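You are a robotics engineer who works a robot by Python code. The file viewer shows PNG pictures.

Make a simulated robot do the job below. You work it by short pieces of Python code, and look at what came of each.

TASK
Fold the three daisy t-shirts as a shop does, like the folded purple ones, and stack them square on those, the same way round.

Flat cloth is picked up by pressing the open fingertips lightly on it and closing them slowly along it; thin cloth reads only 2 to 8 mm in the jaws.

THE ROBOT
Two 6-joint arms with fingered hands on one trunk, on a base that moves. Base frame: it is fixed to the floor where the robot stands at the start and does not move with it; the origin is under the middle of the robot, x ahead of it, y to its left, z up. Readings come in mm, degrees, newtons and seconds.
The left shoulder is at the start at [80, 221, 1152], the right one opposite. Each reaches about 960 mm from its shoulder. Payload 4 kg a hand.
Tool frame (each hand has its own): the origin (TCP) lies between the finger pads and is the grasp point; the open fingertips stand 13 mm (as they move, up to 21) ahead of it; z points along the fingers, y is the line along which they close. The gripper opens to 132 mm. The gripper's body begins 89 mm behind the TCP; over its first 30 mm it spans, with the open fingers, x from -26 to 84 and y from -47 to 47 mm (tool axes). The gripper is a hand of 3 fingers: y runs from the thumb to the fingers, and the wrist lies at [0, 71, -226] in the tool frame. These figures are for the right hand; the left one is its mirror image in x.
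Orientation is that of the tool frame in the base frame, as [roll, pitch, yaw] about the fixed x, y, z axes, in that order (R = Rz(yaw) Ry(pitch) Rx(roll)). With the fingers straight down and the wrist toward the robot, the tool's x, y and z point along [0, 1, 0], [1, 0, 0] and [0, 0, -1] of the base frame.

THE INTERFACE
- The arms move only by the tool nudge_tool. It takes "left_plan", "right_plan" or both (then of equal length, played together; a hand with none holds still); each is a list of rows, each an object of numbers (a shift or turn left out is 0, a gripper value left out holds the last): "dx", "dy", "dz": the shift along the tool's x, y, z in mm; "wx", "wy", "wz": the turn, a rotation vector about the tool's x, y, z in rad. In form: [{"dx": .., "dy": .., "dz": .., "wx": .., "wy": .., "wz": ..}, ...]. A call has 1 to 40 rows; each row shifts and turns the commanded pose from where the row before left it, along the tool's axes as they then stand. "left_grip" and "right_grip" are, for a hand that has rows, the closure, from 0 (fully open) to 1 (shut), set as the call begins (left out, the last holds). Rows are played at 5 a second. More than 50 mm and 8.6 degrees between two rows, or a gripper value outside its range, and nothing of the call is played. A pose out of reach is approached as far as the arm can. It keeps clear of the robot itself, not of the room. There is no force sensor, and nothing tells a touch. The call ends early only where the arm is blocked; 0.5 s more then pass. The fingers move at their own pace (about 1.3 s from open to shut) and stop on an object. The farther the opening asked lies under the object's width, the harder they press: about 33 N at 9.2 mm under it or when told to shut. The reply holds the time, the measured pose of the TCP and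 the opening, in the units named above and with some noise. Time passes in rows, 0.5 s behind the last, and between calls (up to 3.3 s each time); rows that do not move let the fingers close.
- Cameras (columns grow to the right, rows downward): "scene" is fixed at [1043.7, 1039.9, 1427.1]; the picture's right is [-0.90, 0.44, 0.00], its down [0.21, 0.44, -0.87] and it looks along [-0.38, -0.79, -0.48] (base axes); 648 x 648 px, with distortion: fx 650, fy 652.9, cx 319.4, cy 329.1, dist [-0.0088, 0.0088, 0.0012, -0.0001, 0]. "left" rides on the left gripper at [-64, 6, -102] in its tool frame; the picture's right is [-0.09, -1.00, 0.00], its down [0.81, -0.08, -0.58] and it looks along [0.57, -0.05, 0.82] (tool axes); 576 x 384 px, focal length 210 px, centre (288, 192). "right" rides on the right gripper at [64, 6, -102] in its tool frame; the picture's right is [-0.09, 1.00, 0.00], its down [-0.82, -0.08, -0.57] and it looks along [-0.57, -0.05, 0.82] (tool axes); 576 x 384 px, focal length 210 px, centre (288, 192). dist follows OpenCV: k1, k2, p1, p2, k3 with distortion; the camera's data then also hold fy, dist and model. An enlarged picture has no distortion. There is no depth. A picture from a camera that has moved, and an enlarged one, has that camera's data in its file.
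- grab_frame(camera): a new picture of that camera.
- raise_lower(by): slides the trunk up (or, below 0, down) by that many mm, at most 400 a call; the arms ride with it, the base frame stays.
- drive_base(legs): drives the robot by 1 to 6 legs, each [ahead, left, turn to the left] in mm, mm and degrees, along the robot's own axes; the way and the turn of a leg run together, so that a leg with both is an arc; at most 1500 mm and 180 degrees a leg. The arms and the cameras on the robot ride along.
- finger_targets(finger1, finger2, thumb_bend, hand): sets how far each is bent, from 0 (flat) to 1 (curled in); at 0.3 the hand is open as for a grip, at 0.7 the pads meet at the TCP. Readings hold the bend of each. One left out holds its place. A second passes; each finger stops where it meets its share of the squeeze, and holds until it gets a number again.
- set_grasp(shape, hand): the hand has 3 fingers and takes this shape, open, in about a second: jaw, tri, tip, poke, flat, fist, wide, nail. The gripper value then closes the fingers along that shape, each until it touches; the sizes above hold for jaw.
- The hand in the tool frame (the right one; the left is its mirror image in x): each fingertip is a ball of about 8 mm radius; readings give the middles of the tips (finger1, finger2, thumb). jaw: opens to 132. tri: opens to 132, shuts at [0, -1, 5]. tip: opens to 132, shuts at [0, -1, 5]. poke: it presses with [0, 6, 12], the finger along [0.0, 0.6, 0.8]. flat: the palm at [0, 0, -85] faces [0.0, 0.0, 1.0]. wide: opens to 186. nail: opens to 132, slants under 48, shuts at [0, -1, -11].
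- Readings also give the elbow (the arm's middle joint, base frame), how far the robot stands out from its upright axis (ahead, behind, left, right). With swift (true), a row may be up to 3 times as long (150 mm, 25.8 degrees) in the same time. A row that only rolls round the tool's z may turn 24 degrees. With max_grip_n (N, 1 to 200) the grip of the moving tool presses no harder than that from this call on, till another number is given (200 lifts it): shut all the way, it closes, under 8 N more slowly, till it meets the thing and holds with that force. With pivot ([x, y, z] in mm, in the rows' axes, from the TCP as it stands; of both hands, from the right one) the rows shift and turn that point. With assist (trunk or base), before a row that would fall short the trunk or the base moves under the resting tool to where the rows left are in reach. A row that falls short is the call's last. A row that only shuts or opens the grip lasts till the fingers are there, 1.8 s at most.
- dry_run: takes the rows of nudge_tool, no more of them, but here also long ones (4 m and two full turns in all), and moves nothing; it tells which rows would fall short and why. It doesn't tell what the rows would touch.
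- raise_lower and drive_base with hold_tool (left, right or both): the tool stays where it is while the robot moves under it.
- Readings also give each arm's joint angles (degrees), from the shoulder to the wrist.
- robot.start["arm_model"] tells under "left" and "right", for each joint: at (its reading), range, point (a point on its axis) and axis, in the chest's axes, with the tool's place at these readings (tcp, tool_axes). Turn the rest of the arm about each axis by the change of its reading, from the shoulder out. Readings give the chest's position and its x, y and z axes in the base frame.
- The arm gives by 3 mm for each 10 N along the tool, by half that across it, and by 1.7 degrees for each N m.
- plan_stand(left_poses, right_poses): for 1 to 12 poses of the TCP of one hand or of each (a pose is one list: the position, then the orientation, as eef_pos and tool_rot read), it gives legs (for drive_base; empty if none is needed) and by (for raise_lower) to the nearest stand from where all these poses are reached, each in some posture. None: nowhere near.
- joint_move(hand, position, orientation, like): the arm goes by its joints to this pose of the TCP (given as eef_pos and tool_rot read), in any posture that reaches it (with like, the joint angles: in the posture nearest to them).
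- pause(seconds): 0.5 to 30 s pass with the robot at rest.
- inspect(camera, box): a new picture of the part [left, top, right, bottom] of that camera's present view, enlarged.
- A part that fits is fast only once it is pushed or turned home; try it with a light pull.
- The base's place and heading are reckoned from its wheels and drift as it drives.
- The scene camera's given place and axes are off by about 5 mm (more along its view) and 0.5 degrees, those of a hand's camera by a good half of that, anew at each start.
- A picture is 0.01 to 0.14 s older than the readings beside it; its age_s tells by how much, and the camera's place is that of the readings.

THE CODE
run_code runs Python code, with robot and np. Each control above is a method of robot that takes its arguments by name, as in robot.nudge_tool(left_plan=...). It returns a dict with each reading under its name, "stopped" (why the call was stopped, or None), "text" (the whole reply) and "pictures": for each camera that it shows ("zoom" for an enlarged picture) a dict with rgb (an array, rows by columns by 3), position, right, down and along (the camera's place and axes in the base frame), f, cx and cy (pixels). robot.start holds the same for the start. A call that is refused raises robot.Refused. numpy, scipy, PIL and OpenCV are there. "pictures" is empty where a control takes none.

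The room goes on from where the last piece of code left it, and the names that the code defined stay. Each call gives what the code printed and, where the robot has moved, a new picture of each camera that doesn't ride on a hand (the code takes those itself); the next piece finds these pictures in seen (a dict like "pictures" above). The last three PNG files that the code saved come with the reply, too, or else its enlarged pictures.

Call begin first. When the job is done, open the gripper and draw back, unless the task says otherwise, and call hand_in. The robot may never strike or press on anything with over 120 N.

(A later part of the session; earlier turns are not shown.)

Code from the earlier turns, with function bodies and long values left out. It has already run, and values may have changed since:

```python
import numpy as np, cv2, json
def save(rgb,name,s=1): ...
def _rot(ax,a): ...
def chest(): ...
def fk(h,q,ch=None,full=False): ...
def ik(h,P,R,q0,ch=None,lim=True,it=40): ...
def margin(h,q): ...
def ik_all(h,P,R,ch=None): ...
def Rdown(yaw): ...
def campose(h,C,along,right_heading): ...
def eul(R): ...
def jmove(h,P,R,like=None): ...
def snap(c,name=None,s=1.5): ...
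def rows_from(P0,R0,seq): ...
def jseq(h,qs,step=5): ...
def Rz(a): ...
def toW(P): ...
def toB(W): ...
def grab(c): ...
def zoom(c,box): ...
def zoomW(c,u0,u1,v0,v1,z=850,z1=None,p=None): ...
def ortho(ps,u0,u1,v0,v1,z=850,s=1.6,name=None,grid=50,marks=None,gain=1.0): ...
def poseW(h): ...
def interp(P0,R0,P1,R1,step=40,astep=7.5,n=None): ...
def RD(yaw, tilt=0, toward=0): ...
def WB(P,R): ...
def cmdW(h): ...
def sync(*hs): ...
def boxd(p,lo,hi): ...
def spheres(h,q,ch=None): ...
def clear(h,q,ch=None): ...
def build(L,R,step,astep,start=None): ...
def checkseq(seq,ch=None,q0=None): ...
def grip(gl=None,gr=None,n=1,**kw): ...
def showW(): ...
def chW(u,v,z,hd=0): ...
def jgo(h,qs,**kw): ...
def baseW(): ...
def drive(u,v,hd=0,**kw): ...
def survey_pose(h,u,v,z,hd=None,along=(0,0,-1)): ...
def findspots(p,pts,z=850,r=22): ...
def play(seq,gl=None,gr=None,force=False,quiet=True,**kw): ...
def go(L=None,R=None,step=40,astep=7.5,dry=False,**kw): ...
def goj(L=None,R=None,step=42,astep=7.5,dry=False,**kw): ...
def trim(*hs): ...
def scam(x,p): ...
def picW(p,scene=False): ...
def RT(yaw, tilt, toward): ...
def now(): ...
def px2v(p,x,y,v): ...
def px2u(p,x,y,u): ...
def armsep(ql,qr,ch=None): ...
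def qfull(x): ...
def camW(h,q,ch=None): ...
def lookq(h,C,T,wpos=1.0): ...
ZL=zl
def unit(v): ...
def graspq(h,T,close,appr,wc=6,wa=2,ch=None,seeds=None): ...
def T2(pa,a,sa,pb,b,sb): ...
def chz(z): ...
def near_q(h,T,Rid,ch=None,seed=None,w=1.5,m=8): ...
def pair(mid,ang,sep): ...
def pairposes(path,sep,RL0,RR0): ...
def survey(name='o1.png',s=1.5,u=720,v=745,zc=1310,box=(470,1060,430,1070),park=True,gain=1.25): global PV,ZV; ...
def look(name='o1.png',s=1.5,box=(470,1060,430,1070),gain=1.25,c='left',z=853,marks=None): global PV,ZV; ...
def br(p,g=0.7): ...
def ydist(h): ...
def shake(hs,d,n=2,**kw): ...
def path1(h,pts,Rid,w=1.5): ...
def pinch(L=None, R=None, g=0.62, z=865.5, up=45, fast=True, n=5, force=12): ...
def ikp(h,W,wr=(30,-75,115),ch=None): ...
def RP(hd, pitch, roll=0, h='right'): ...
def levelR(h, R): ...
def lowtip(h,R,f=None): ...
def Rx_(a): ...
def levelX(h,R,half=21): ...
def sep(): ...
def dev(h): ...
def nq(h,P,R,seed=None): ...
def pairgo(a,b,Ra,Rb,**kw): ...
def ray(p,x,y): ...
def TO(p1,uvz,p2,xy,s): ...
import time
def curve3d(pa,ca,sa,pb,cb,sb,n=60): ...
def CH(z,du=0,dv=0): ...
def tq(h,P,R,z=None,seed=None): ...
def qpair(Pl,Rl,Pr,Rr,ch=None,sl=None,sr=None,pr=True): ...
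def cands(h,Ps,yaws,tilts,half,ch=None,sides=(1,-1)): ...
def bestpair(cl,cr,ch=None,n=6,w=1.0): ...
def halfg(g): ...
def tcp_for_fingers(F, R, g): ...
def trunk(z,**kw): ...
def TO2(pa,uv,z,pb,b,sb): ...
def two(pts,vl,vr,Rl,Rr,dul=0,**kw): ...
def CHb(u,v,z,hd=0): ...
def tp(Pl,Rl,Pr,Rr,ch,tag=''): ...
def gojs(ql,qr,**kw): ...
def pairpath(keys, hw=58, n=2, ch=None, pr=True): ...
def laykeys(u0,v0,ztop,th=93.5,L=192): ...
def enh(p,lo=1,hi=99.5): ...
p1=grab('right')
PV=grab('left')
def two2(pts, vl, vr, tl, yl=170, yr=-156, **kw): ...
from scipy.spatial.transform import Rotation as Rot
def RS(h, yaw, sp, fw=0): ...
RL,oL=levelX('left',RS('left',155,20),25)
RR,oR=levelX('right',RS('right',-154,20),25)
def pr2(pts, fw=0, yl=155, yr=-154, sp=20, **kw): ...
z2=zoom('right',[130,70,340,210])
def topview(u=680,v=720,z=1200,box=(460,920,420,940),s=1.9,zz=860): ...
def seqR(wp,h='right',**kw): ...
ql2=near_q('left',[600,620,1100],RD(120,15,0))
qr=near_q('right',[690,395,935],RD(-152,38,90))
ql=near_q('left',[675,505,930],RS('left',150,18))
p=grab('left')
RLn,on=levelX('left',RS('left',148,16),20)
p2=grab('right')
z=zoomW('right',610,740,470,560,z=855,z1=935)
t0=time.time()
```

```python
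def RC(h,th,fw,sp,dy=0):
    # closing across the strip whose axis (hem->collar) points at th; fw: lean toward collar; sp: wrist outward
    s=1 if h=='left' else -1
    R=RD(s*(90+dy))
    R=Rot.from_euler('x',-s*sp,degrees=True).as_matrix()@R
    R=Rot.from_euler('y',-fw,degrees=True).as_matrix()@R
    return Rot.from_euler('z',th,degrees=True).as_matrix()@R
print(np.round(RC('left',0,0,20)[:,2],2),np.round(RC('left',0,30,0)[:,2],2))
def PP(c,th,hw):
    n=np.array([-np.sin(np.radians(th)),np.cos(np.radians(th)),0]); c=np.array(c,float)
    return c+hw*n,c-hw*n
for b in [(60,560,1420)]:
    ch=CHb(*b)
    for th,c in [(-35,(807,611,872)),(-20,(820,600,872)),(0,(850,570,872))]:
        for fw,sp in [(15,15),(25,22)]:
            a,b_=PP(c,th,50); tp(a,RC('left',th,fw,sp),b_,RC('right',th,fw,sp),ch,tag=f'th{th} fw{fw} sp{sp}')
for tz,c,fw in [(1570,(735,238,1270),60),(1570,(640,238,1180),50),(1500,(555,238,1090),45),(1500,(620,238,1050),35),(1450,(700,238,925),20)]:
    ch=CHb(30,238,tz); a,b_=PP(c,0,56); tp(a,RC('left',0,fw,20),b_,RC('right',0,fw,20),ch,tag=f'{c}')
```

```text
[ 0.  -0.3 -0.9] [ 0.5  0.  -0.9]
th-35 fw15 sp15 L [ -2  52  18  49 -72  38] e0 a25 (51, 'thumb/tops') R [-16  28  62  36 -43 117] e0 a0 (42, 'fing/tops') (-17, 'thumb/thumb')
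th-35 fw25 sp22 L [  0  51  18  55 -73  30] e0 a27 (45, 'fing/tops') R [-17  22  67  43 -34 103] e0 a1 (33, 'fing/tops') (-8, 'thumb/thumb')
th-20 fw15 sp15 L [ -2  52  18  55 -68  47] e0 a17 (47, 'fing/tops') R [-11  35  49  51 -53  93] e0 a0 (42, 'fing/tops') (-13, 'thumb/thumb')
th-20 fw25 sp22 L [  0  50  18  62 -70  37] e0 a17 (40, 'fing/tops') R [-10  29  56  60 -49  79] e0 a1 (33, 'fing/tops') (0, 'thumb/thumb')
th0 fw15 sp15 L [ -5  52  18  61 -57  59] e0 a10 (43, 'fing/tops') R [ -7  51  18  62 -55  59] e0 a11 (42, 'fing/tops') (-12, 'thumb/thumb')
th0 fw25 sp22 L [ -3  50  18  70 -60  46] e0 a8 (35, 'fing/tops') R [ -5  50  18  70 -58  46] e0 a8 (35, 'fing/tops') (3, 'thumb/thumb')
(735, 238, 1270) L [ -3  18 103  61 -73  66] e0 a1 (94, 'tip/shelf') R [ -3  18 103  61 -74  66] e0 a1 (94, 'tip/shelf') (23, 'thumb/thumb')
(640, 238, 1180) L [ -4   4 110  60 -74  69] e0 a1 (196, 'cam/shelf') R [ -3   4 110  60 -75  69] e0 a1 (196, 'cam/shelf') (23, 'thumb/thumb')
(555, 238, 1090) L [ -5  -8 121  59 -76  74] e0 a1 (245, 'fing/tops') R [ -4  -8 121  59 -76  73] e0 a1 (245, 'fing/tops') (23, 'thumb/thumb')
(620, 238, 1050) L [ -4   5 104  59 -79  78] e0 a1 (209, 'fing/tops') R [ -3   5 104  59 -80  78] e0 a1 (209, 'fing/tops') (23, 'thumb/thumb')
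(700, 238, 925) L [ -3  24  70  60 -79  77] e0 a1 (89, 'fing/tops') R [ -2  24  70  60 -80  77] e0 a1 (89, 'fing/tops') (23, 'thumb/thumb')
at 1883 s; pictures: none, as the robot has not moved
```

```python
def RF(R,fw,th=0): return Rot.from_euler('z',th,degrees=True).as_matrix()@Rot.from_euler('y',-fw,degrees=True).as_matrix()@R
for b in [(95,560,1380),(95,560,1320)]:
    ch=CHb(*b)
    for th,c in [(0,(810,570,868)),(0,(840,570,868)),(-15,(820,560,868)),(-25,(810,540,868))]:
        a,b_=PP(c,th,48); tp(a,RF(RL,0,th),b_,RF(RR,0,th),ch,tag=f'{b[2]} th{th} {c}')
for tz,c,fw in [(1570,(735,238,1275),60),(1570,(735,238,1310),65),(1570,(640,238,1180),50),(1500,(555,238,1090),40),(1500,(620,238,1050),30),(1450,(710,238,925),15),(1450,(710,238,925),0)]:
    ch=CHb(30,238,tz); a,b_=PP(c,0,56); tp(a,RF(RL,fw),b_,RF(RR,fw),ch,tag=f'{c}')
```

```text
1380 th0 (810, 570, 868) L [ -7  46  40  31 -61 158] e0 a1 (47, 'thumb/tops') R [ -8  48  37  31 -60 158] e0 a1 (47, 'thumb/tops') (41, 'thumb/thumb')
1380 th0 (840, 570, 868) L [ -6  57  18  35 -50 150] e0 a2 (49, 'thumb/tops') R [ -8  57  18  35 -49 151] e0 a3 (50, 'thumb/tops') (42, 'thumb/thumb')
1380 th-15 (820, 560, 868) L [ -8  57  18  39 -54 136] e0 a6 (52, 'fing/tops') R [ -6  43  45  32 -59 164] e0 a10 (47, 'thumb/tops') (37, 'thumb/thumb')
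1380 th-25 (810, 540, 868) L [-10  57  18  41 -55 128] e0 a10 (52, 'fing/tops') R [ -4  34  59  36 -61 164] e0 a19 (46, 'fing/tops') (34, 'thumb/thumb')
1320 th0 (810, 570, 868) L [ -7  45  52  29 -71 164] e0 a1 (47, 'thumb/tops') R [ -8  46  51  28 -70 164] e0 a1 (47, 'thumb/tops') (41, 'thumb/thumb')
1320 th0 (840, 570, 868) L [ -6  53  36  30 -64 160] e0 a1 (47, 'thumb/tops') R [ -8  55  33  31 -63 159] e0 a1 (47, 'thumb/tops') (41, 'thumb/thumb')
1320 th-15 (820, 560, 868) L [ -7  62  18  37 -64 141] e0 a0 (48, 'thumb/tops') R [ -6  42  56  33 -69 164] e0 a14 (49, 'thumb/tops') (33, 'thumb/thumb')
1320 th-25 (810, 540, 868) L [-10  63  18  38 -65 134] e0 a4 (51, 'thumb/tops') R [ -4  34  69  36 -69 164] e0 a24 (45, 'fing/tops') (31, 'thumb/thumb')
(735, 238, 1275) L [-10  15 108  31 -42 144] e0 a1 (90, 'thumb/shelf') R [ -9  16 108  32 -43 143] e0 a1 (90, 'thumb/shelf') (57, 'thumb/thumb')
(735, 238, 1310) L [-10  16 111  32 -41 143] e0 a1 (81, 'tip/shelf') R [ -9  16 111  33 -42 141] e0 a1 (81, 'tip/shelf') (57, 'thumb/thumb')
(640, 238, 1180) L [-12   1 115  29 -43 149] e0 a1 (185, 'thumb/shelf') R [-11   1 115  29 -44 147] e0 a1 (185, 'thumb/shelf') (57, 'thumb/thumb')
(555, 238, 1090) L [-14  -7 125  23 -52 159] e0 a1 (245, 'fing/tops') R [-13  -7 125  24 -53 157] e0 a1 (246, 'fing/tops') (57, 'thumb/thumb')
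(620, 238, 1050) L [-11   6 108  25 -58 160] e0 a1 (215, 'fing/tops') R [-10   6 108  26 -59 158] e0 a1 (215, 'fing/tops') (57, 'thumb/thumb')
(710, 238, 925) L [ -8  26  70  30 -57 157] e0 a1 (102, 'fing/tops') R [ -7  27  70  31 -58 155] e0 a1 (102, 'fing/tops') (57, 'thumb/thumb')
(710, 238, 925) L [ -7  37  53  30 -65 161] e0 a1 (104, 'thumb/tops') R [ -7  38  53  30 -65 160] e0 a1 (104, 'thumb/tops') (57, 'thumb/thumb')
at 1883 s; pictures: none, as the robot has not moved
```

```python
t0=time.time()
qr=near_q('right',[560,300,1100],RD(-120,15,20)); ql=near_q('left',[668,668,960],RD(62))
gojs(ql[0],qr[0],gl=0.0,gr=0.72)
trunk(1430,hold_tool='left')
go(L=[([668,668,895],RD(61)),([668,668,869],RD(61))],step=35)
L=[([700,680,869],RD(85)),([722,665,869],RD(110)),([715,625,869],RD(135)),([680,585,869],RD(153))]
if go(L=L,dry=True): go(L=L,astep=7,step=30)
go(L=[([680,585,935],RD(150))])
topview(u=660,v=600,z=1120,box=(430,950,420,780),s=1.9,zz=868)
print(time.time()-t0)
```

```text
sep (258, 'thumb/thumb')
True {'left': {'n': 15, 'err': 0.0, 'margin': (3, 14), 'clear': (54, 'fing/tops'), 'q': [-18, 24, 0, 70, 7, -55, 169]}}
sep (131, 'thumb/thumb')
112.20934104919434
at 1896 s; pictures: scene, o1.png
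```

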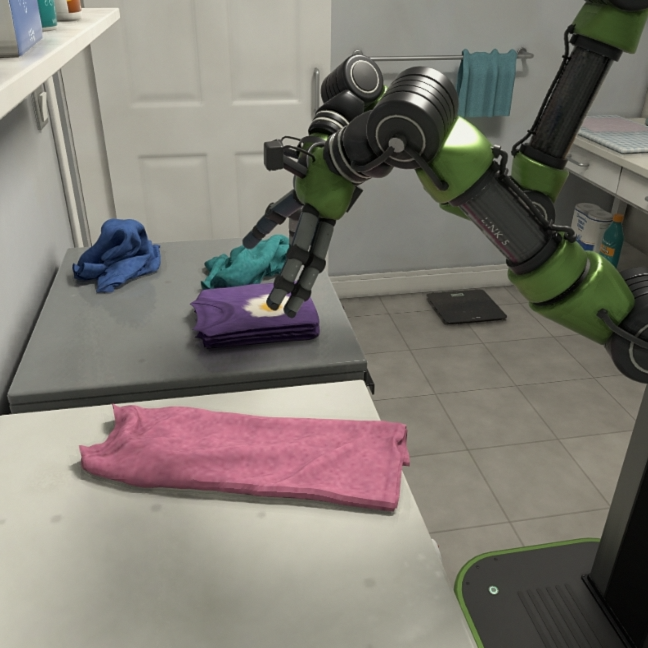

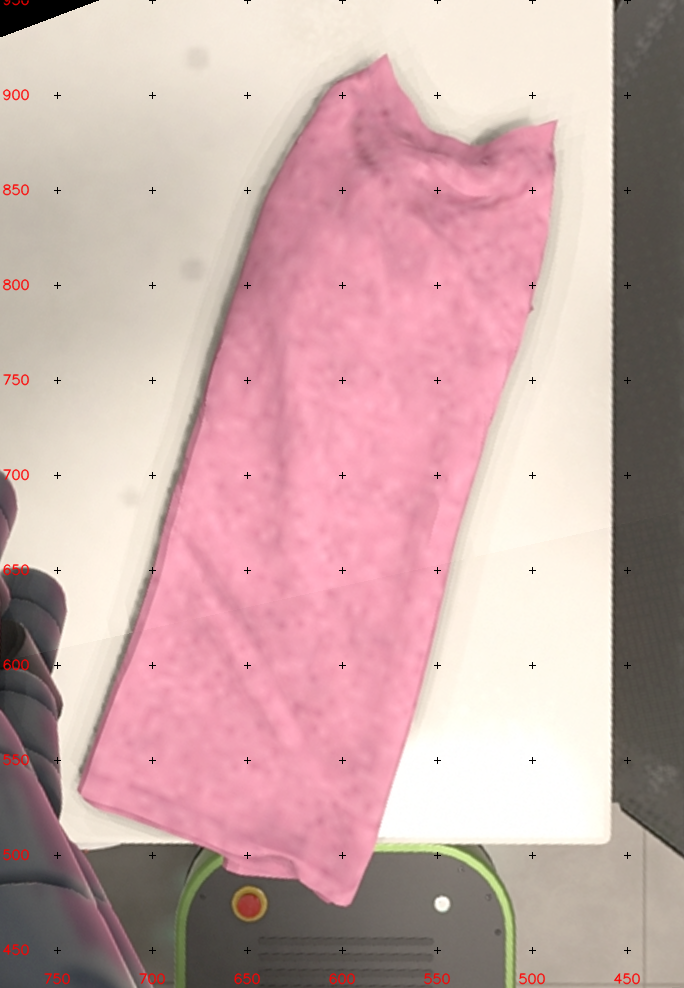

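```python
for b in [(97,560,1320),(97,560,1280),(97,560,1240)]:
    ch=CHb(*b)
    tp([858,606,868],RL,[831,518,868],RR,ch,tag=str(b))
    tp([858,606,915],RL,[831,518,915],RR,ch,tag=str(b))
```

```text
(97, 560, 1320) L [ -7  62  18  33 -56 155] e0 a1 (47, 'thumb/tops') R [ -7  51  42  30 -67 161] e0 a1 (47, 'thumb/tops') (37, 'thumb/thumb')
(97, 560, 1320) L [ -7  58  34  29 -67 162] e0 a1 (94, 'thumb/tops') R [ -7  51  49  29 -74 164] e0 a2 (94, 'thumb/tops') (37, 'thumb/thumb')
(97, 560, 1280) L [ -7  58  33  30 -65 161] e0 a1 (47, 'thumb/tops') R [ -7  51  48  29 -73 164] e0 a1 (47, 'thumb/tops') (37, 'thumb/thumb')
(97, 560, 1280) L [ -7  59  40  29 -73 164] e0 a2 (94, 'thumb/tops') R [ -7  53  52  30 -79 164] e0 a4 (95, 'thumb/tops') (34, 'thumb/thumb')
(97, 560, 1240) L [ -7  59  39  29 -72 164] e0 a2 (47, 'thumb/tops') R [ -7  52  52  30 -78 164] e0 a4 (48, 'thumb/tops') (34, 'thumb/thumb')
(97, 560, 1240) L [ -7  61  41  30 -78 164] e0 a4 (94, 'thumb/tops') R [ -7  55  54  30 -84 164] e0 a7 (95, 'thumb/tops') (30, 'thumb/thumb')
at 1896 s; pictures: none, as the robot has not moved
```

```python
t0=time.time()
ql=near_q('left',[660,640,1130],RF(RL,15)); qr=near_q('right',[660,490,1130],RF(RR,15))
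gojs(ql[0],qr[0],gl=0.72,gr=0.72)
trunk(1280); drive(97,560,0)
ql=near_q('left',[858,608,925],RL); qr=near_q('right',[831,516,925],RR)
print(ql[3],qr[3],clear('left',ql[0]),clear('right',qr[0]))
gojs(ql[0],qr[0],gl=0.72,gr=0.72)
showW()
p=grab('left'); p2=grab('right')
o=ortho([p],760,950,450,680,z=872,s=3,name='a1.png'); o=ortho([p2],760,950,450,680,z=872,s=3,name='a2.png')
print(time.time()-t0)
```

```text
sep (79, 'thumb/thumb')
base [ 93.7 560.9  -0.2]
2.5875217118851666 4.805598045288761 (99, 'hand/wall') (105, 'thumb/tops')
sep (37, 'thumb/thumb')
left [858.  609.5 925.5] cmd [858. 608. 925.] yaw 150 z [-26. -26. -93.] gap 35.7 q [ -7.  58.  43.  29. -75. 165.]
right [830.5 514.6 923.9] cmd [831. 516. 925.] yaw -147 z [-27.  25. -93.] gap 37.3 q [ -7.  52.  55.  30. -81. 164.]
t 1904.2 base [ 93.8 560.8] -0.2 chest z 1281.2
18.95951557159424
at 1904 s; pictures: scene, a1.png, a2.png
```

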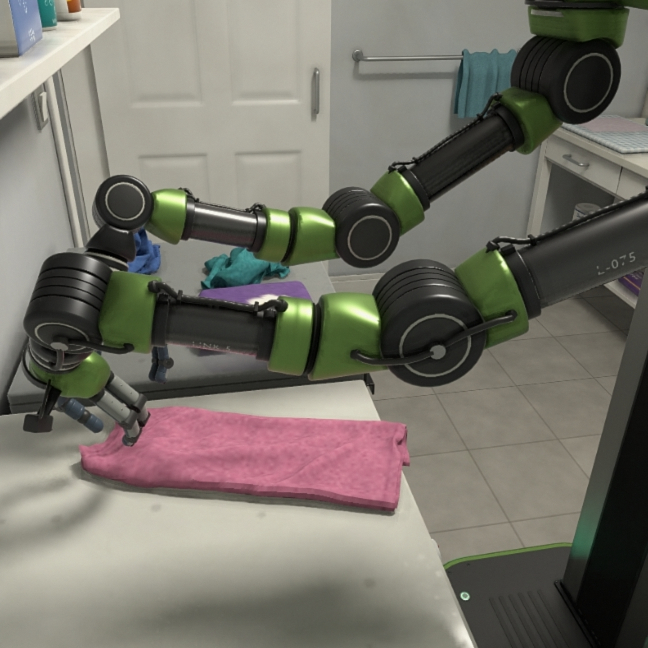

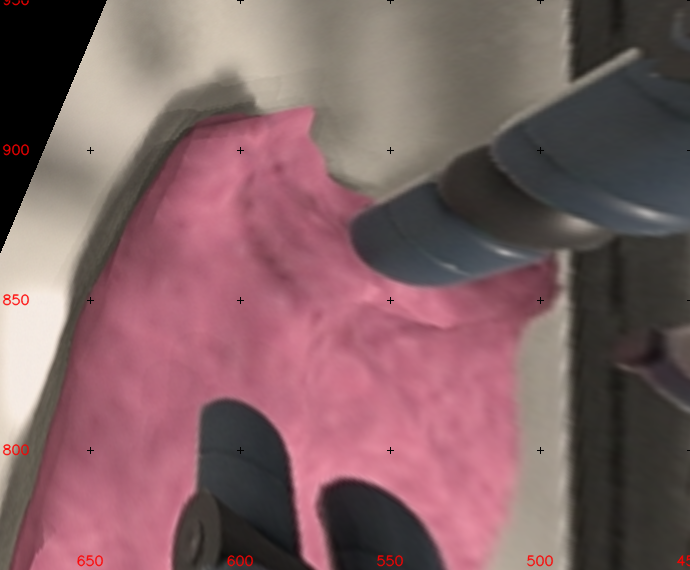

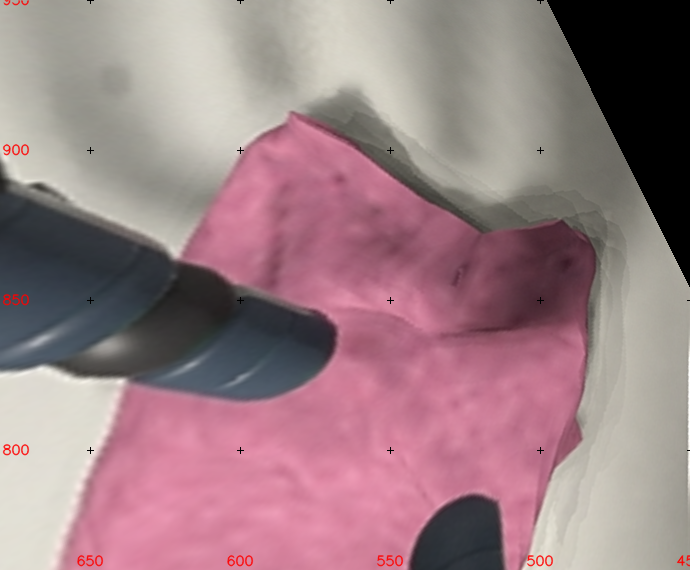

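```python
t0=time.time()
RLs,_=levelX('left',RS('left',153,18),25); RRs,_=levelX('right',RS('right',-152,20),25)
go(L=[([858,620,900],RLs)],R=[([827,514,900],RRs)],dry=True)
pinch(L=(858,620,RLs,867),R=(827,514,RRs,867),g=0.72,up=30,force=22)
go(L=[([838,622,925],RF(RLs,12))],R=[([812,516,925],RF(RRs,12))])
print(ydist('left'),ydist('right'))
p=grab('left'); save(br(p),'a1.png',2)
p2=grab('right'); save(br(p2),'a2.png',2)
z=zoomW('scene',700,950,480,680,z=850,z1=940); save(br(z),'a3.png',1.4)
print(time.time()-t0)
```

```text
True {'left': {'n': 1, 'err': 0.0, 'margin': (9, 0), 'clear': (80, 'thumb/tops'), 'q': [-7, 56, 0, 43, 27, -72, 163]}, 'right': {'n': 1, 'err': 0.0, 'margin': (6, 0), 'clear': (79, 'thumb/tops'), 'q': [-7, 50, 0, 54, 28, -78, 166]}}
left [858.1 620.9 869. ] [15.2 17.9] 0.2
right [827.2 513.1 870.4] [23.4 19.6] 0.0
[ 8.7 10. ] [14.4 13. ]
76.20924377441406
at 1910 s; pictures: scene, a1.png, a2.png, a3.png
```

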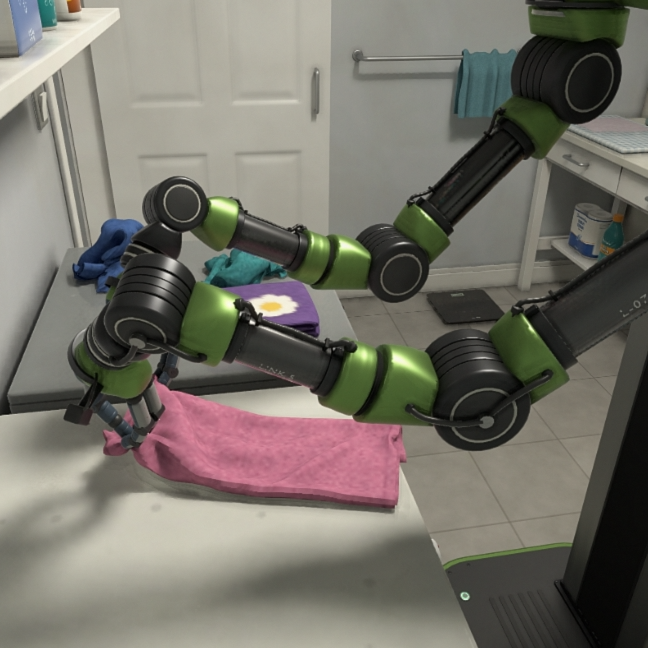

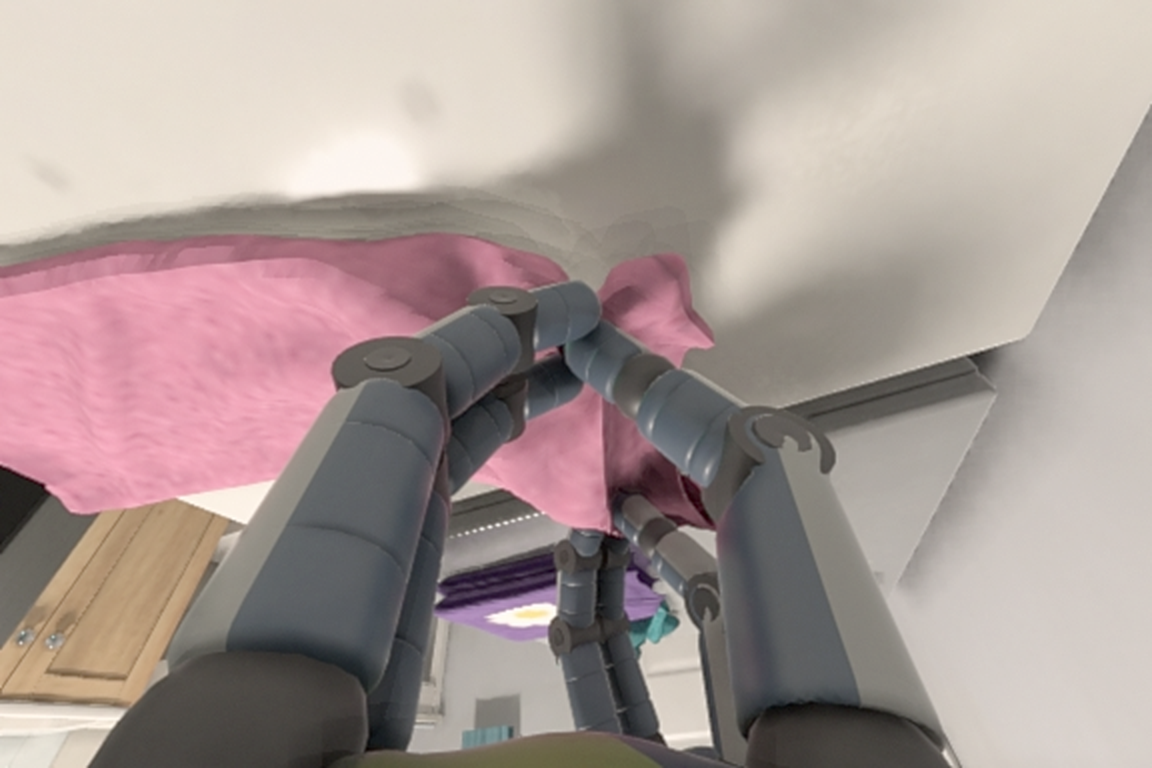

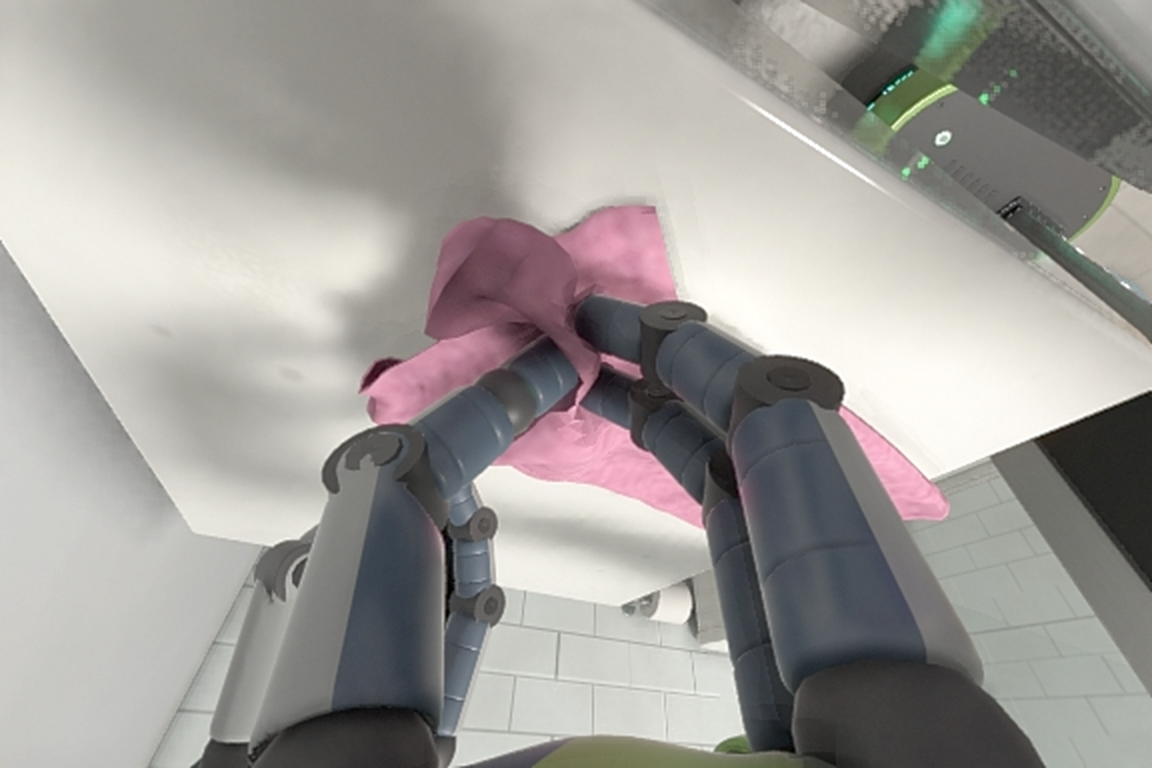

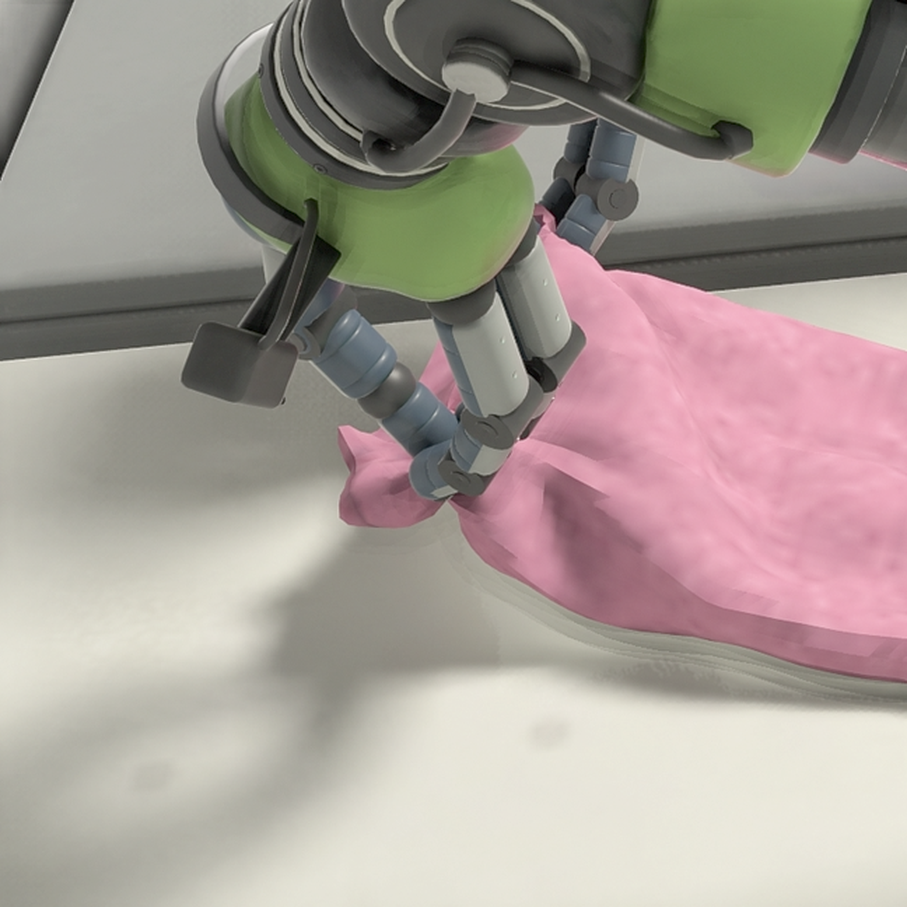

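```python
import cv2
def crop_up(pp,box,s,g=0.6):
    im=np.asarray(pp['rgb']).astype(np.float32)[box[1]:box[3],box[0]:box[2]]
    im=cv2.resize(im,None,fx=s,fy=s,interpolation=cv2.INTER_CUBIC)
    gr=im.mean(2); m=(im[...,0]-im[...,1])>15
    lo,hi=np.percentile(gr[m],[1,99]); out=np.clip((gr-lo)/(hi-lo),0,1)*255
    return np.dstack([out]*3).astype('uint8')
print(np.asarray(z2['rgb']).shape,np.asarray(p1['rgb']).shape)
save(crop_up(z2,(280,60,560,340),3.5),'a1.png')
save(crop_up(p1,(220,50,340,170),8),'a2.png')
save(br(ZL),'a3.png',2)
```

```text
(384, 576, 3) (384, 576, 3)
at 1910 s; pictures: a1.png, a2.png, a3.png
```

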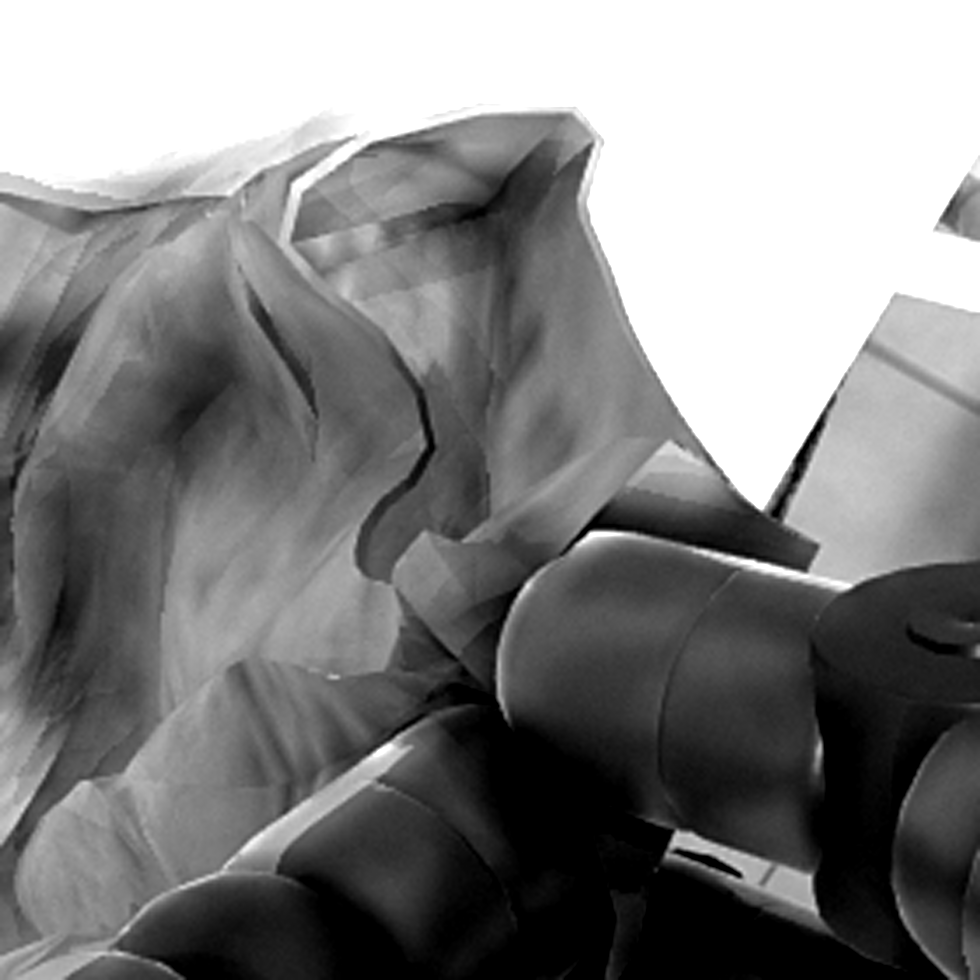

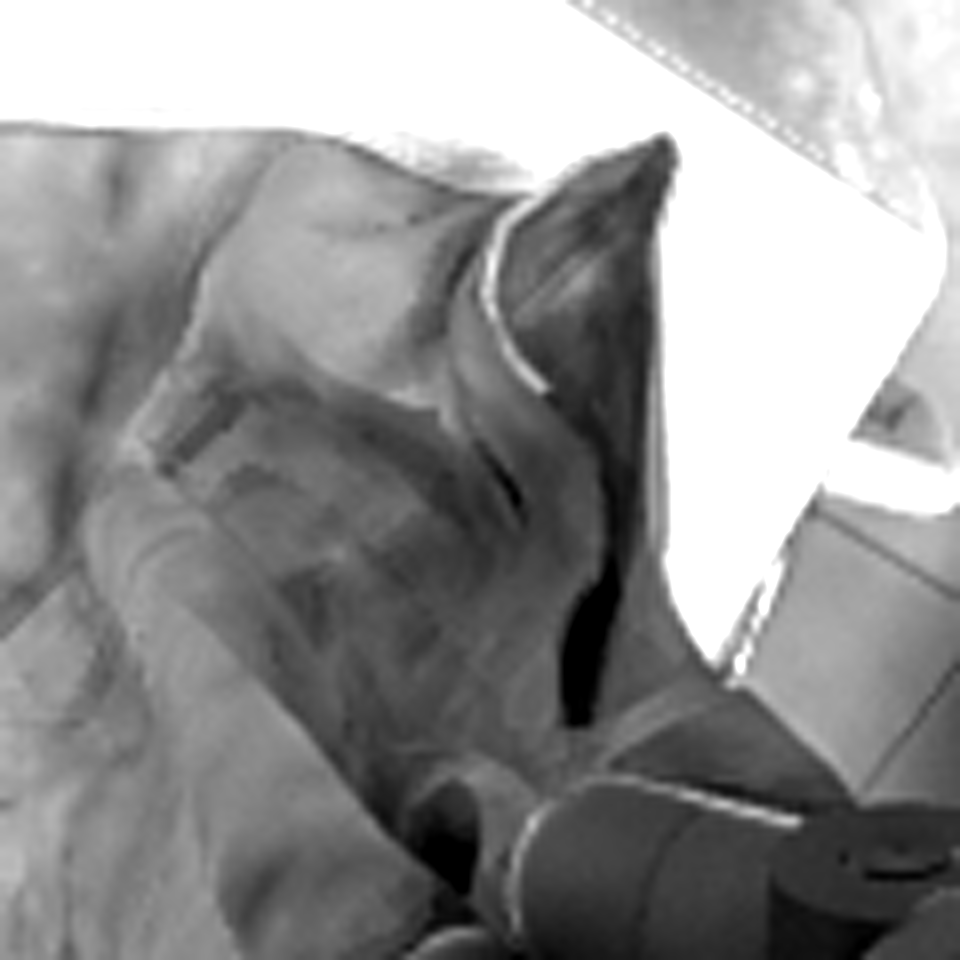

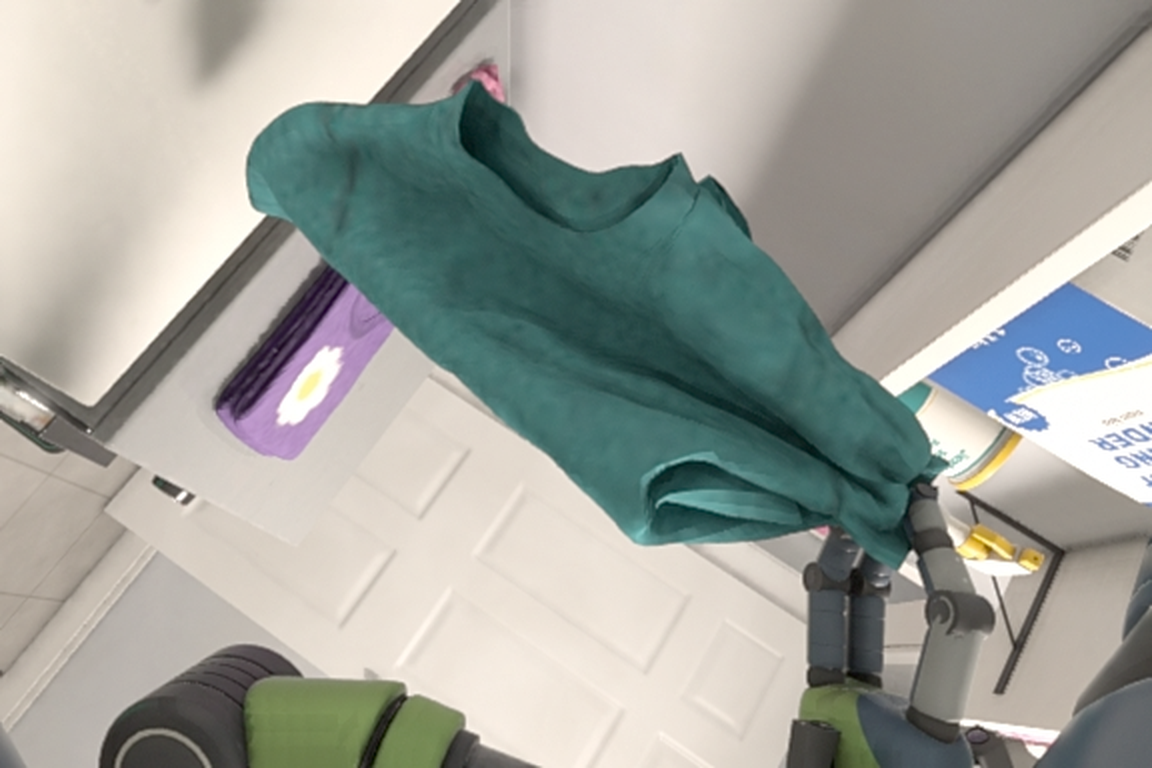

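```python
t0=time.time()
def pq(pts,fw,th=0,RLx=None,RRx=None,**kw):
    RLx=RLs if RLx is None else RLx; RRx=RRs if RRx is None else RRx
    if np.isscalar(fw): fw=[fw]*len(pts)
    if np.isscalar(th): th=[th]*len(pts)
    L=[];R=[]
    for q,f,t in zip(pts,fw,th):
        a,b=PP(q[:3],t,q[3]); L.append((a,RF(RLx,f))); R.append((b,RF(RRx,f)))
    ok=go(L=L,R=R,dry=True)
    if ok and not kw.get('dry'): go(L=L,R=R,**kw)
    return ok
pq([(780,575,975,55),(735,580,1020,55)],[24,34],[-10,-6])
trunk(1430); drive(40,560,0); trunk(1550)
showW()
pq([(700,575,1275,56)],[55],[0])
print(ydist('left'),ydist('right'))
p=grab('left'); save(br(p),'a1.png',2)
p2=grab('right'); save(br(p2),'a2.png',2)
z=zoomW('scene',600,800,480,680,z=850,z1=1300); save(br(z),'a3.png',1.4)
print(time.time()-t0)
```

```text
True {'left': {'n': 4, 'err': 0.0, 'margin': (6, 0), 'clear': (74, 'elbow/tops'), 'q': [-8, 25, 0, 116, 22, -80, 166]}, 'right': {'n': 4, 'err': 0.0, 'margin': (4, 1), 'clear': (75, 'elbow/tops'), 'q': [-12, 25, 0, 116, 21, -80, 168]}}
base [ 42.9 562.9   0. ]
left [ 686.3  636.8 1288.6] cmd [ 686.3  636.8 1288.6] yaw 149 z [ 34. -23. -91.] gap 0.2 q [ -8.  25. 116.  22. -80. 166.]
right [ 674.5  523.6 1289.5] cmd [ 674.5  523.6 1289.5] yaw -147 z [ 31.  25. -92.] gap 0.0 q [-12.  25. 117.  21. -81. 168.]
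t 1918.8 base [ 42.8 563. ] 0.0 chest z 1550.2
True {'left': {'n': 3, 'err': 0.0, 'margin': (10, 0), 'clear': (111, 'thumb/shelf'), 'q': [-10, 13, 0, 120, 24, -53, 152]}, 'right': {'n': 3, 'err': 0.0, 'margin': (8, 0), 'clear': (118, 'thumb/shelf'), 'q': [-12, 14, 0, 118, 23, -54, 153]}}
[7.  8.3] [14.4 11.5]
148.57815432548523
at 1924 s; pictures: scene, a1.png, a2.png, a3.png
```

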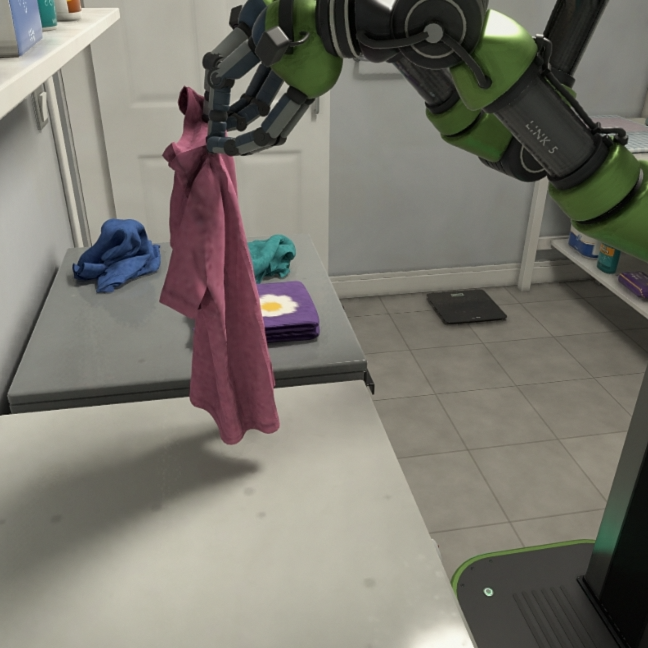

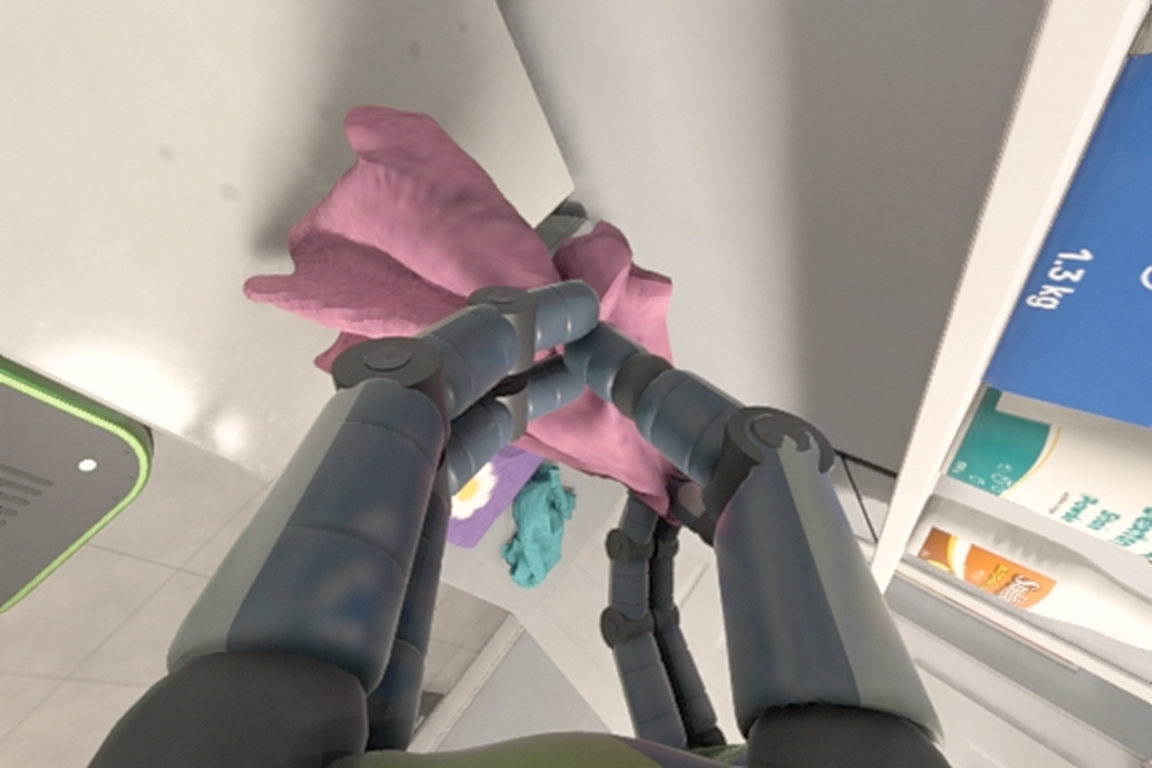

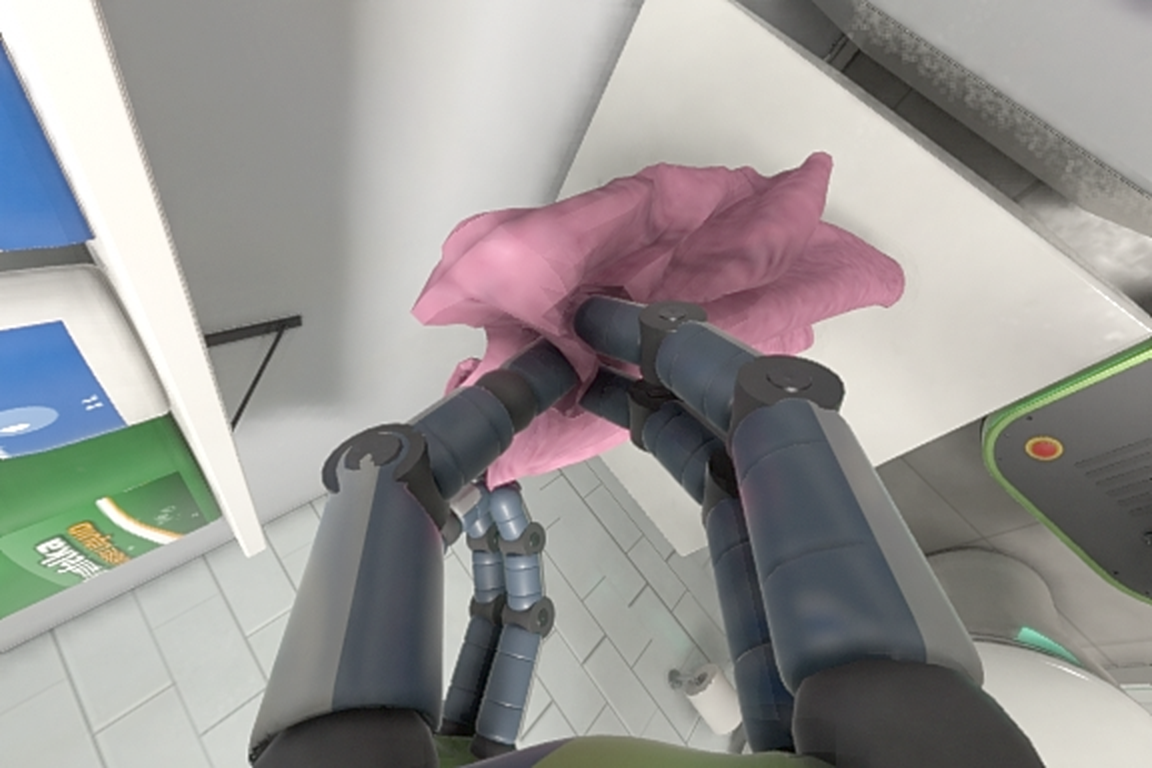

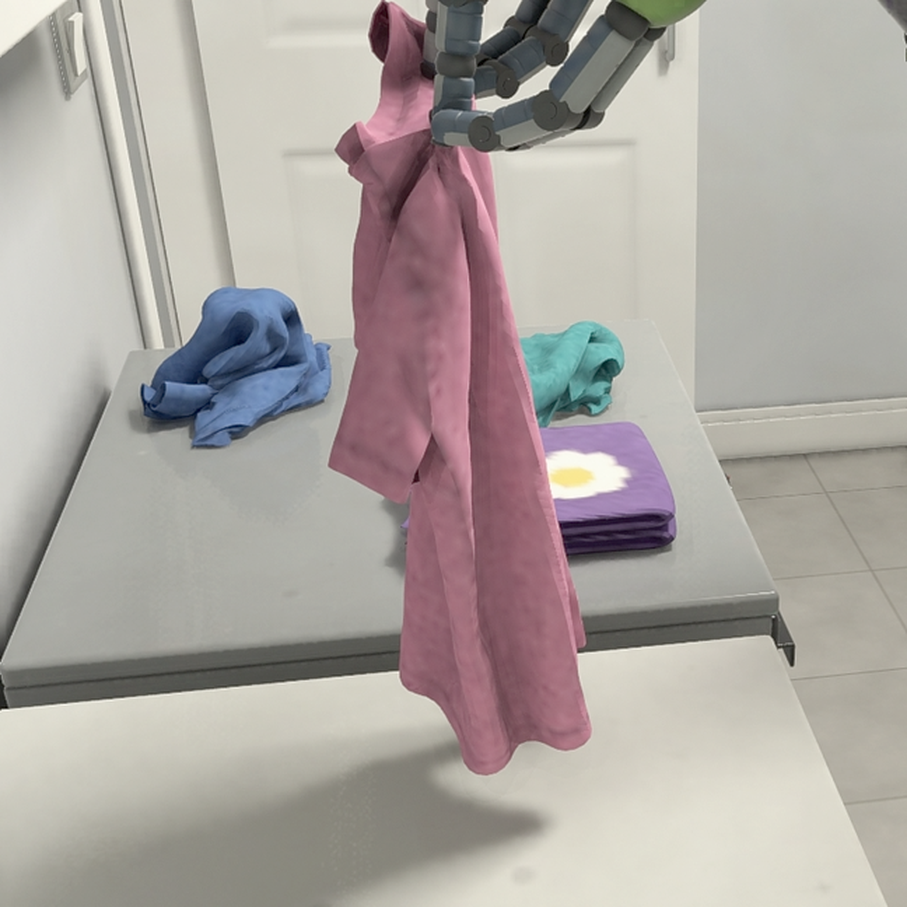

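```python
t0=time.time()
pq([(775,600,1255,56),(770,600,1225,56),(700,600,1150,56),(625,600,1070,56)],[60,60,56,50])
trunk(1440,hold_tool='both')
pq([(555,600,990,56),(505,600,925,56)],[46,42])
grip(gl=0.66,gr=0.66,n=3)
pq([(490,600,975,62)],[38])
topview(u=640,v=620,z=1120,box=(430,950,420,780),s=1.9,zz=868)
z=zoomW('left',470,640,500,700,z=855,z1=890); save(br(z),'a1.png',1.8)
print(time.time()-t0)
```

```text
True {'left': {'n': 10, 'err': 0.0, 'margin': (20, 9), 'clear': (52, 'thumb/shelf'), 'q': [-7, -8, 0, 109, 44, -33, 128]}, 'right': {'n': 10, 'err': 0.0, 'margin': (21, 0), 'clear': (50, 'thumb/shelf'), 'q': [-19, -4, 0, 106, 27, -29, 146]}}
True {'left': {'n': 6, 'err': 0.0, 'margin': (5, 5), 'clear': (82, 'fing/tops'), 'q': [-10, -23, 0, 120, 37, -33, 137]}, 'right': {'n': 6, 'err': 0.0, 'margin': (10, 5), 'clear': (82, 'fing/tops'), 'q': [-25, -18, 0, 117, 15, -30, 162]}}
True {'left': {'n': 2, 'err': 0.0, 'margin': (5, 0), 'clear': (109, 'fing/tops'), 'q': [-9, -23, 0, 129, 30, -45, 148]}, 'right': {'n': 2, 'err': 0.0, 'margin': (5, 1), 'clear': (110, 'fing/tops'), 'q': [-24, -18, 0, 127, 13, -43, 167]}}
sep (66, 'thumb/thumb')
94.43545126914978
at 1937 s; pictures: scene, o1.png, a1.png
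```

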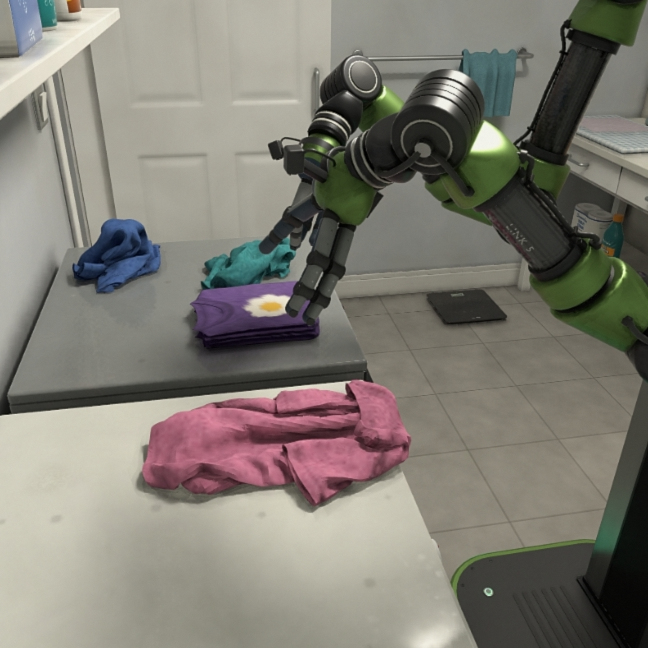

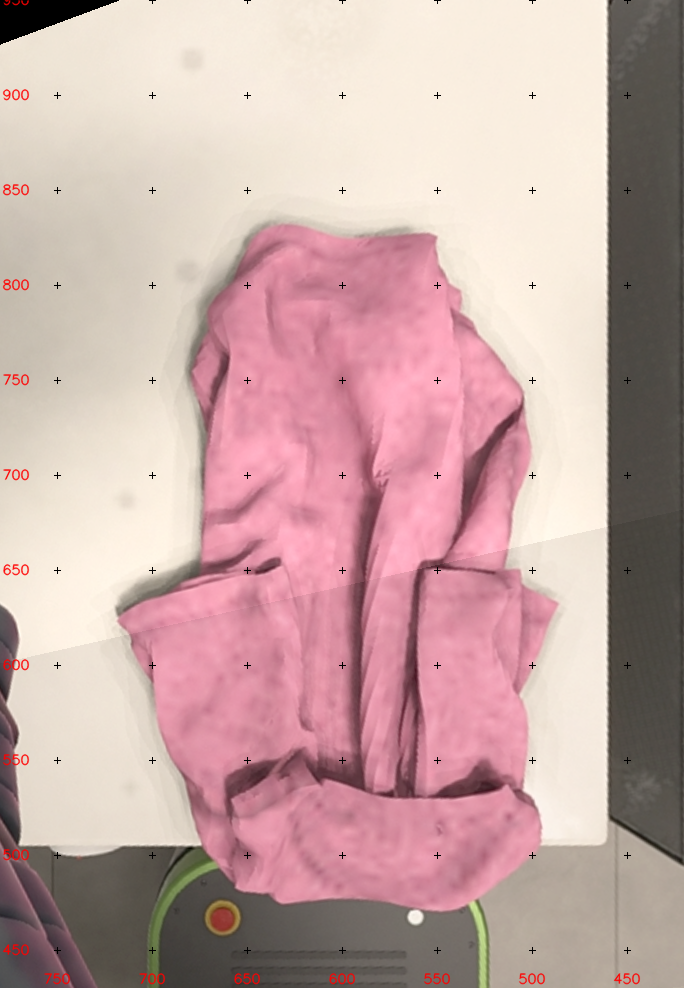

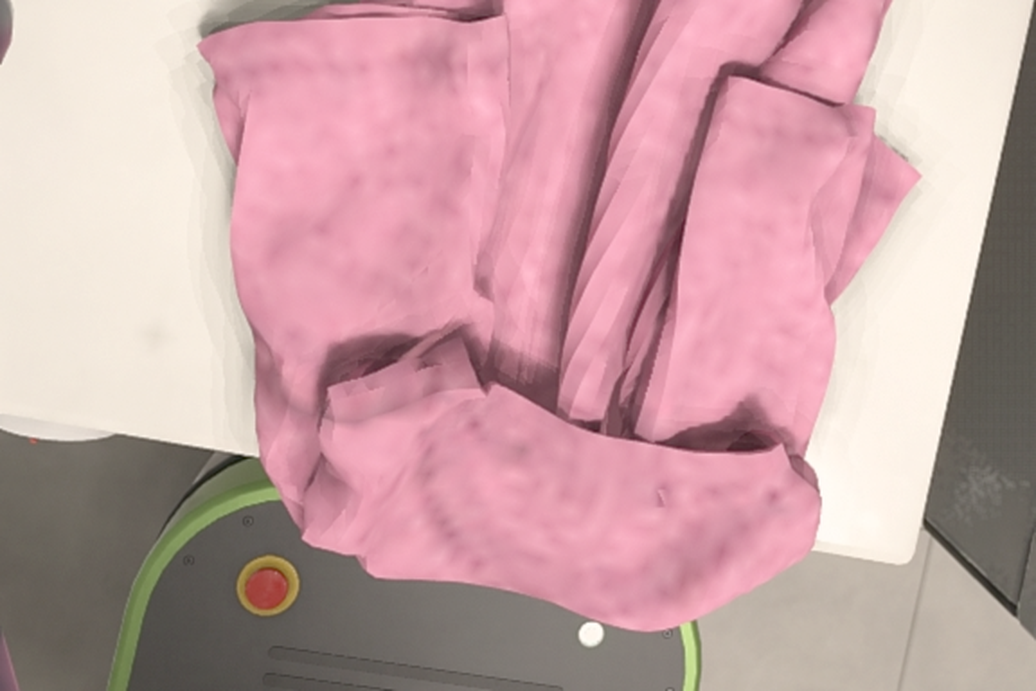

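```python
t0=time.time()
zs=zoomW('scene',470,640,500,700,z=850,z1=910)
pv=PV if isinstance(PV,dict) else None
ql=near_q('left',[520,1000,1100],RD(140,20,0)); qr=near_q('right',[525,640,960],RD(-95,0,0))
gojs(ql[0],qr[0],gl=0.7,gr=0.74)
p2=grab('right'); save(br(p2),'a2.png',2)
o=ortho([p2],450,620,560,730,z=895,s=4,name='a1.png')
save(br(zs),'a3.png',1.4)
print(time.time()-t0)
```

```text
sep (149, 'thumb/thumb')
10.539445877075195
at 1940 s; pictures: scene, a2.png, a1.png, a3.png
```

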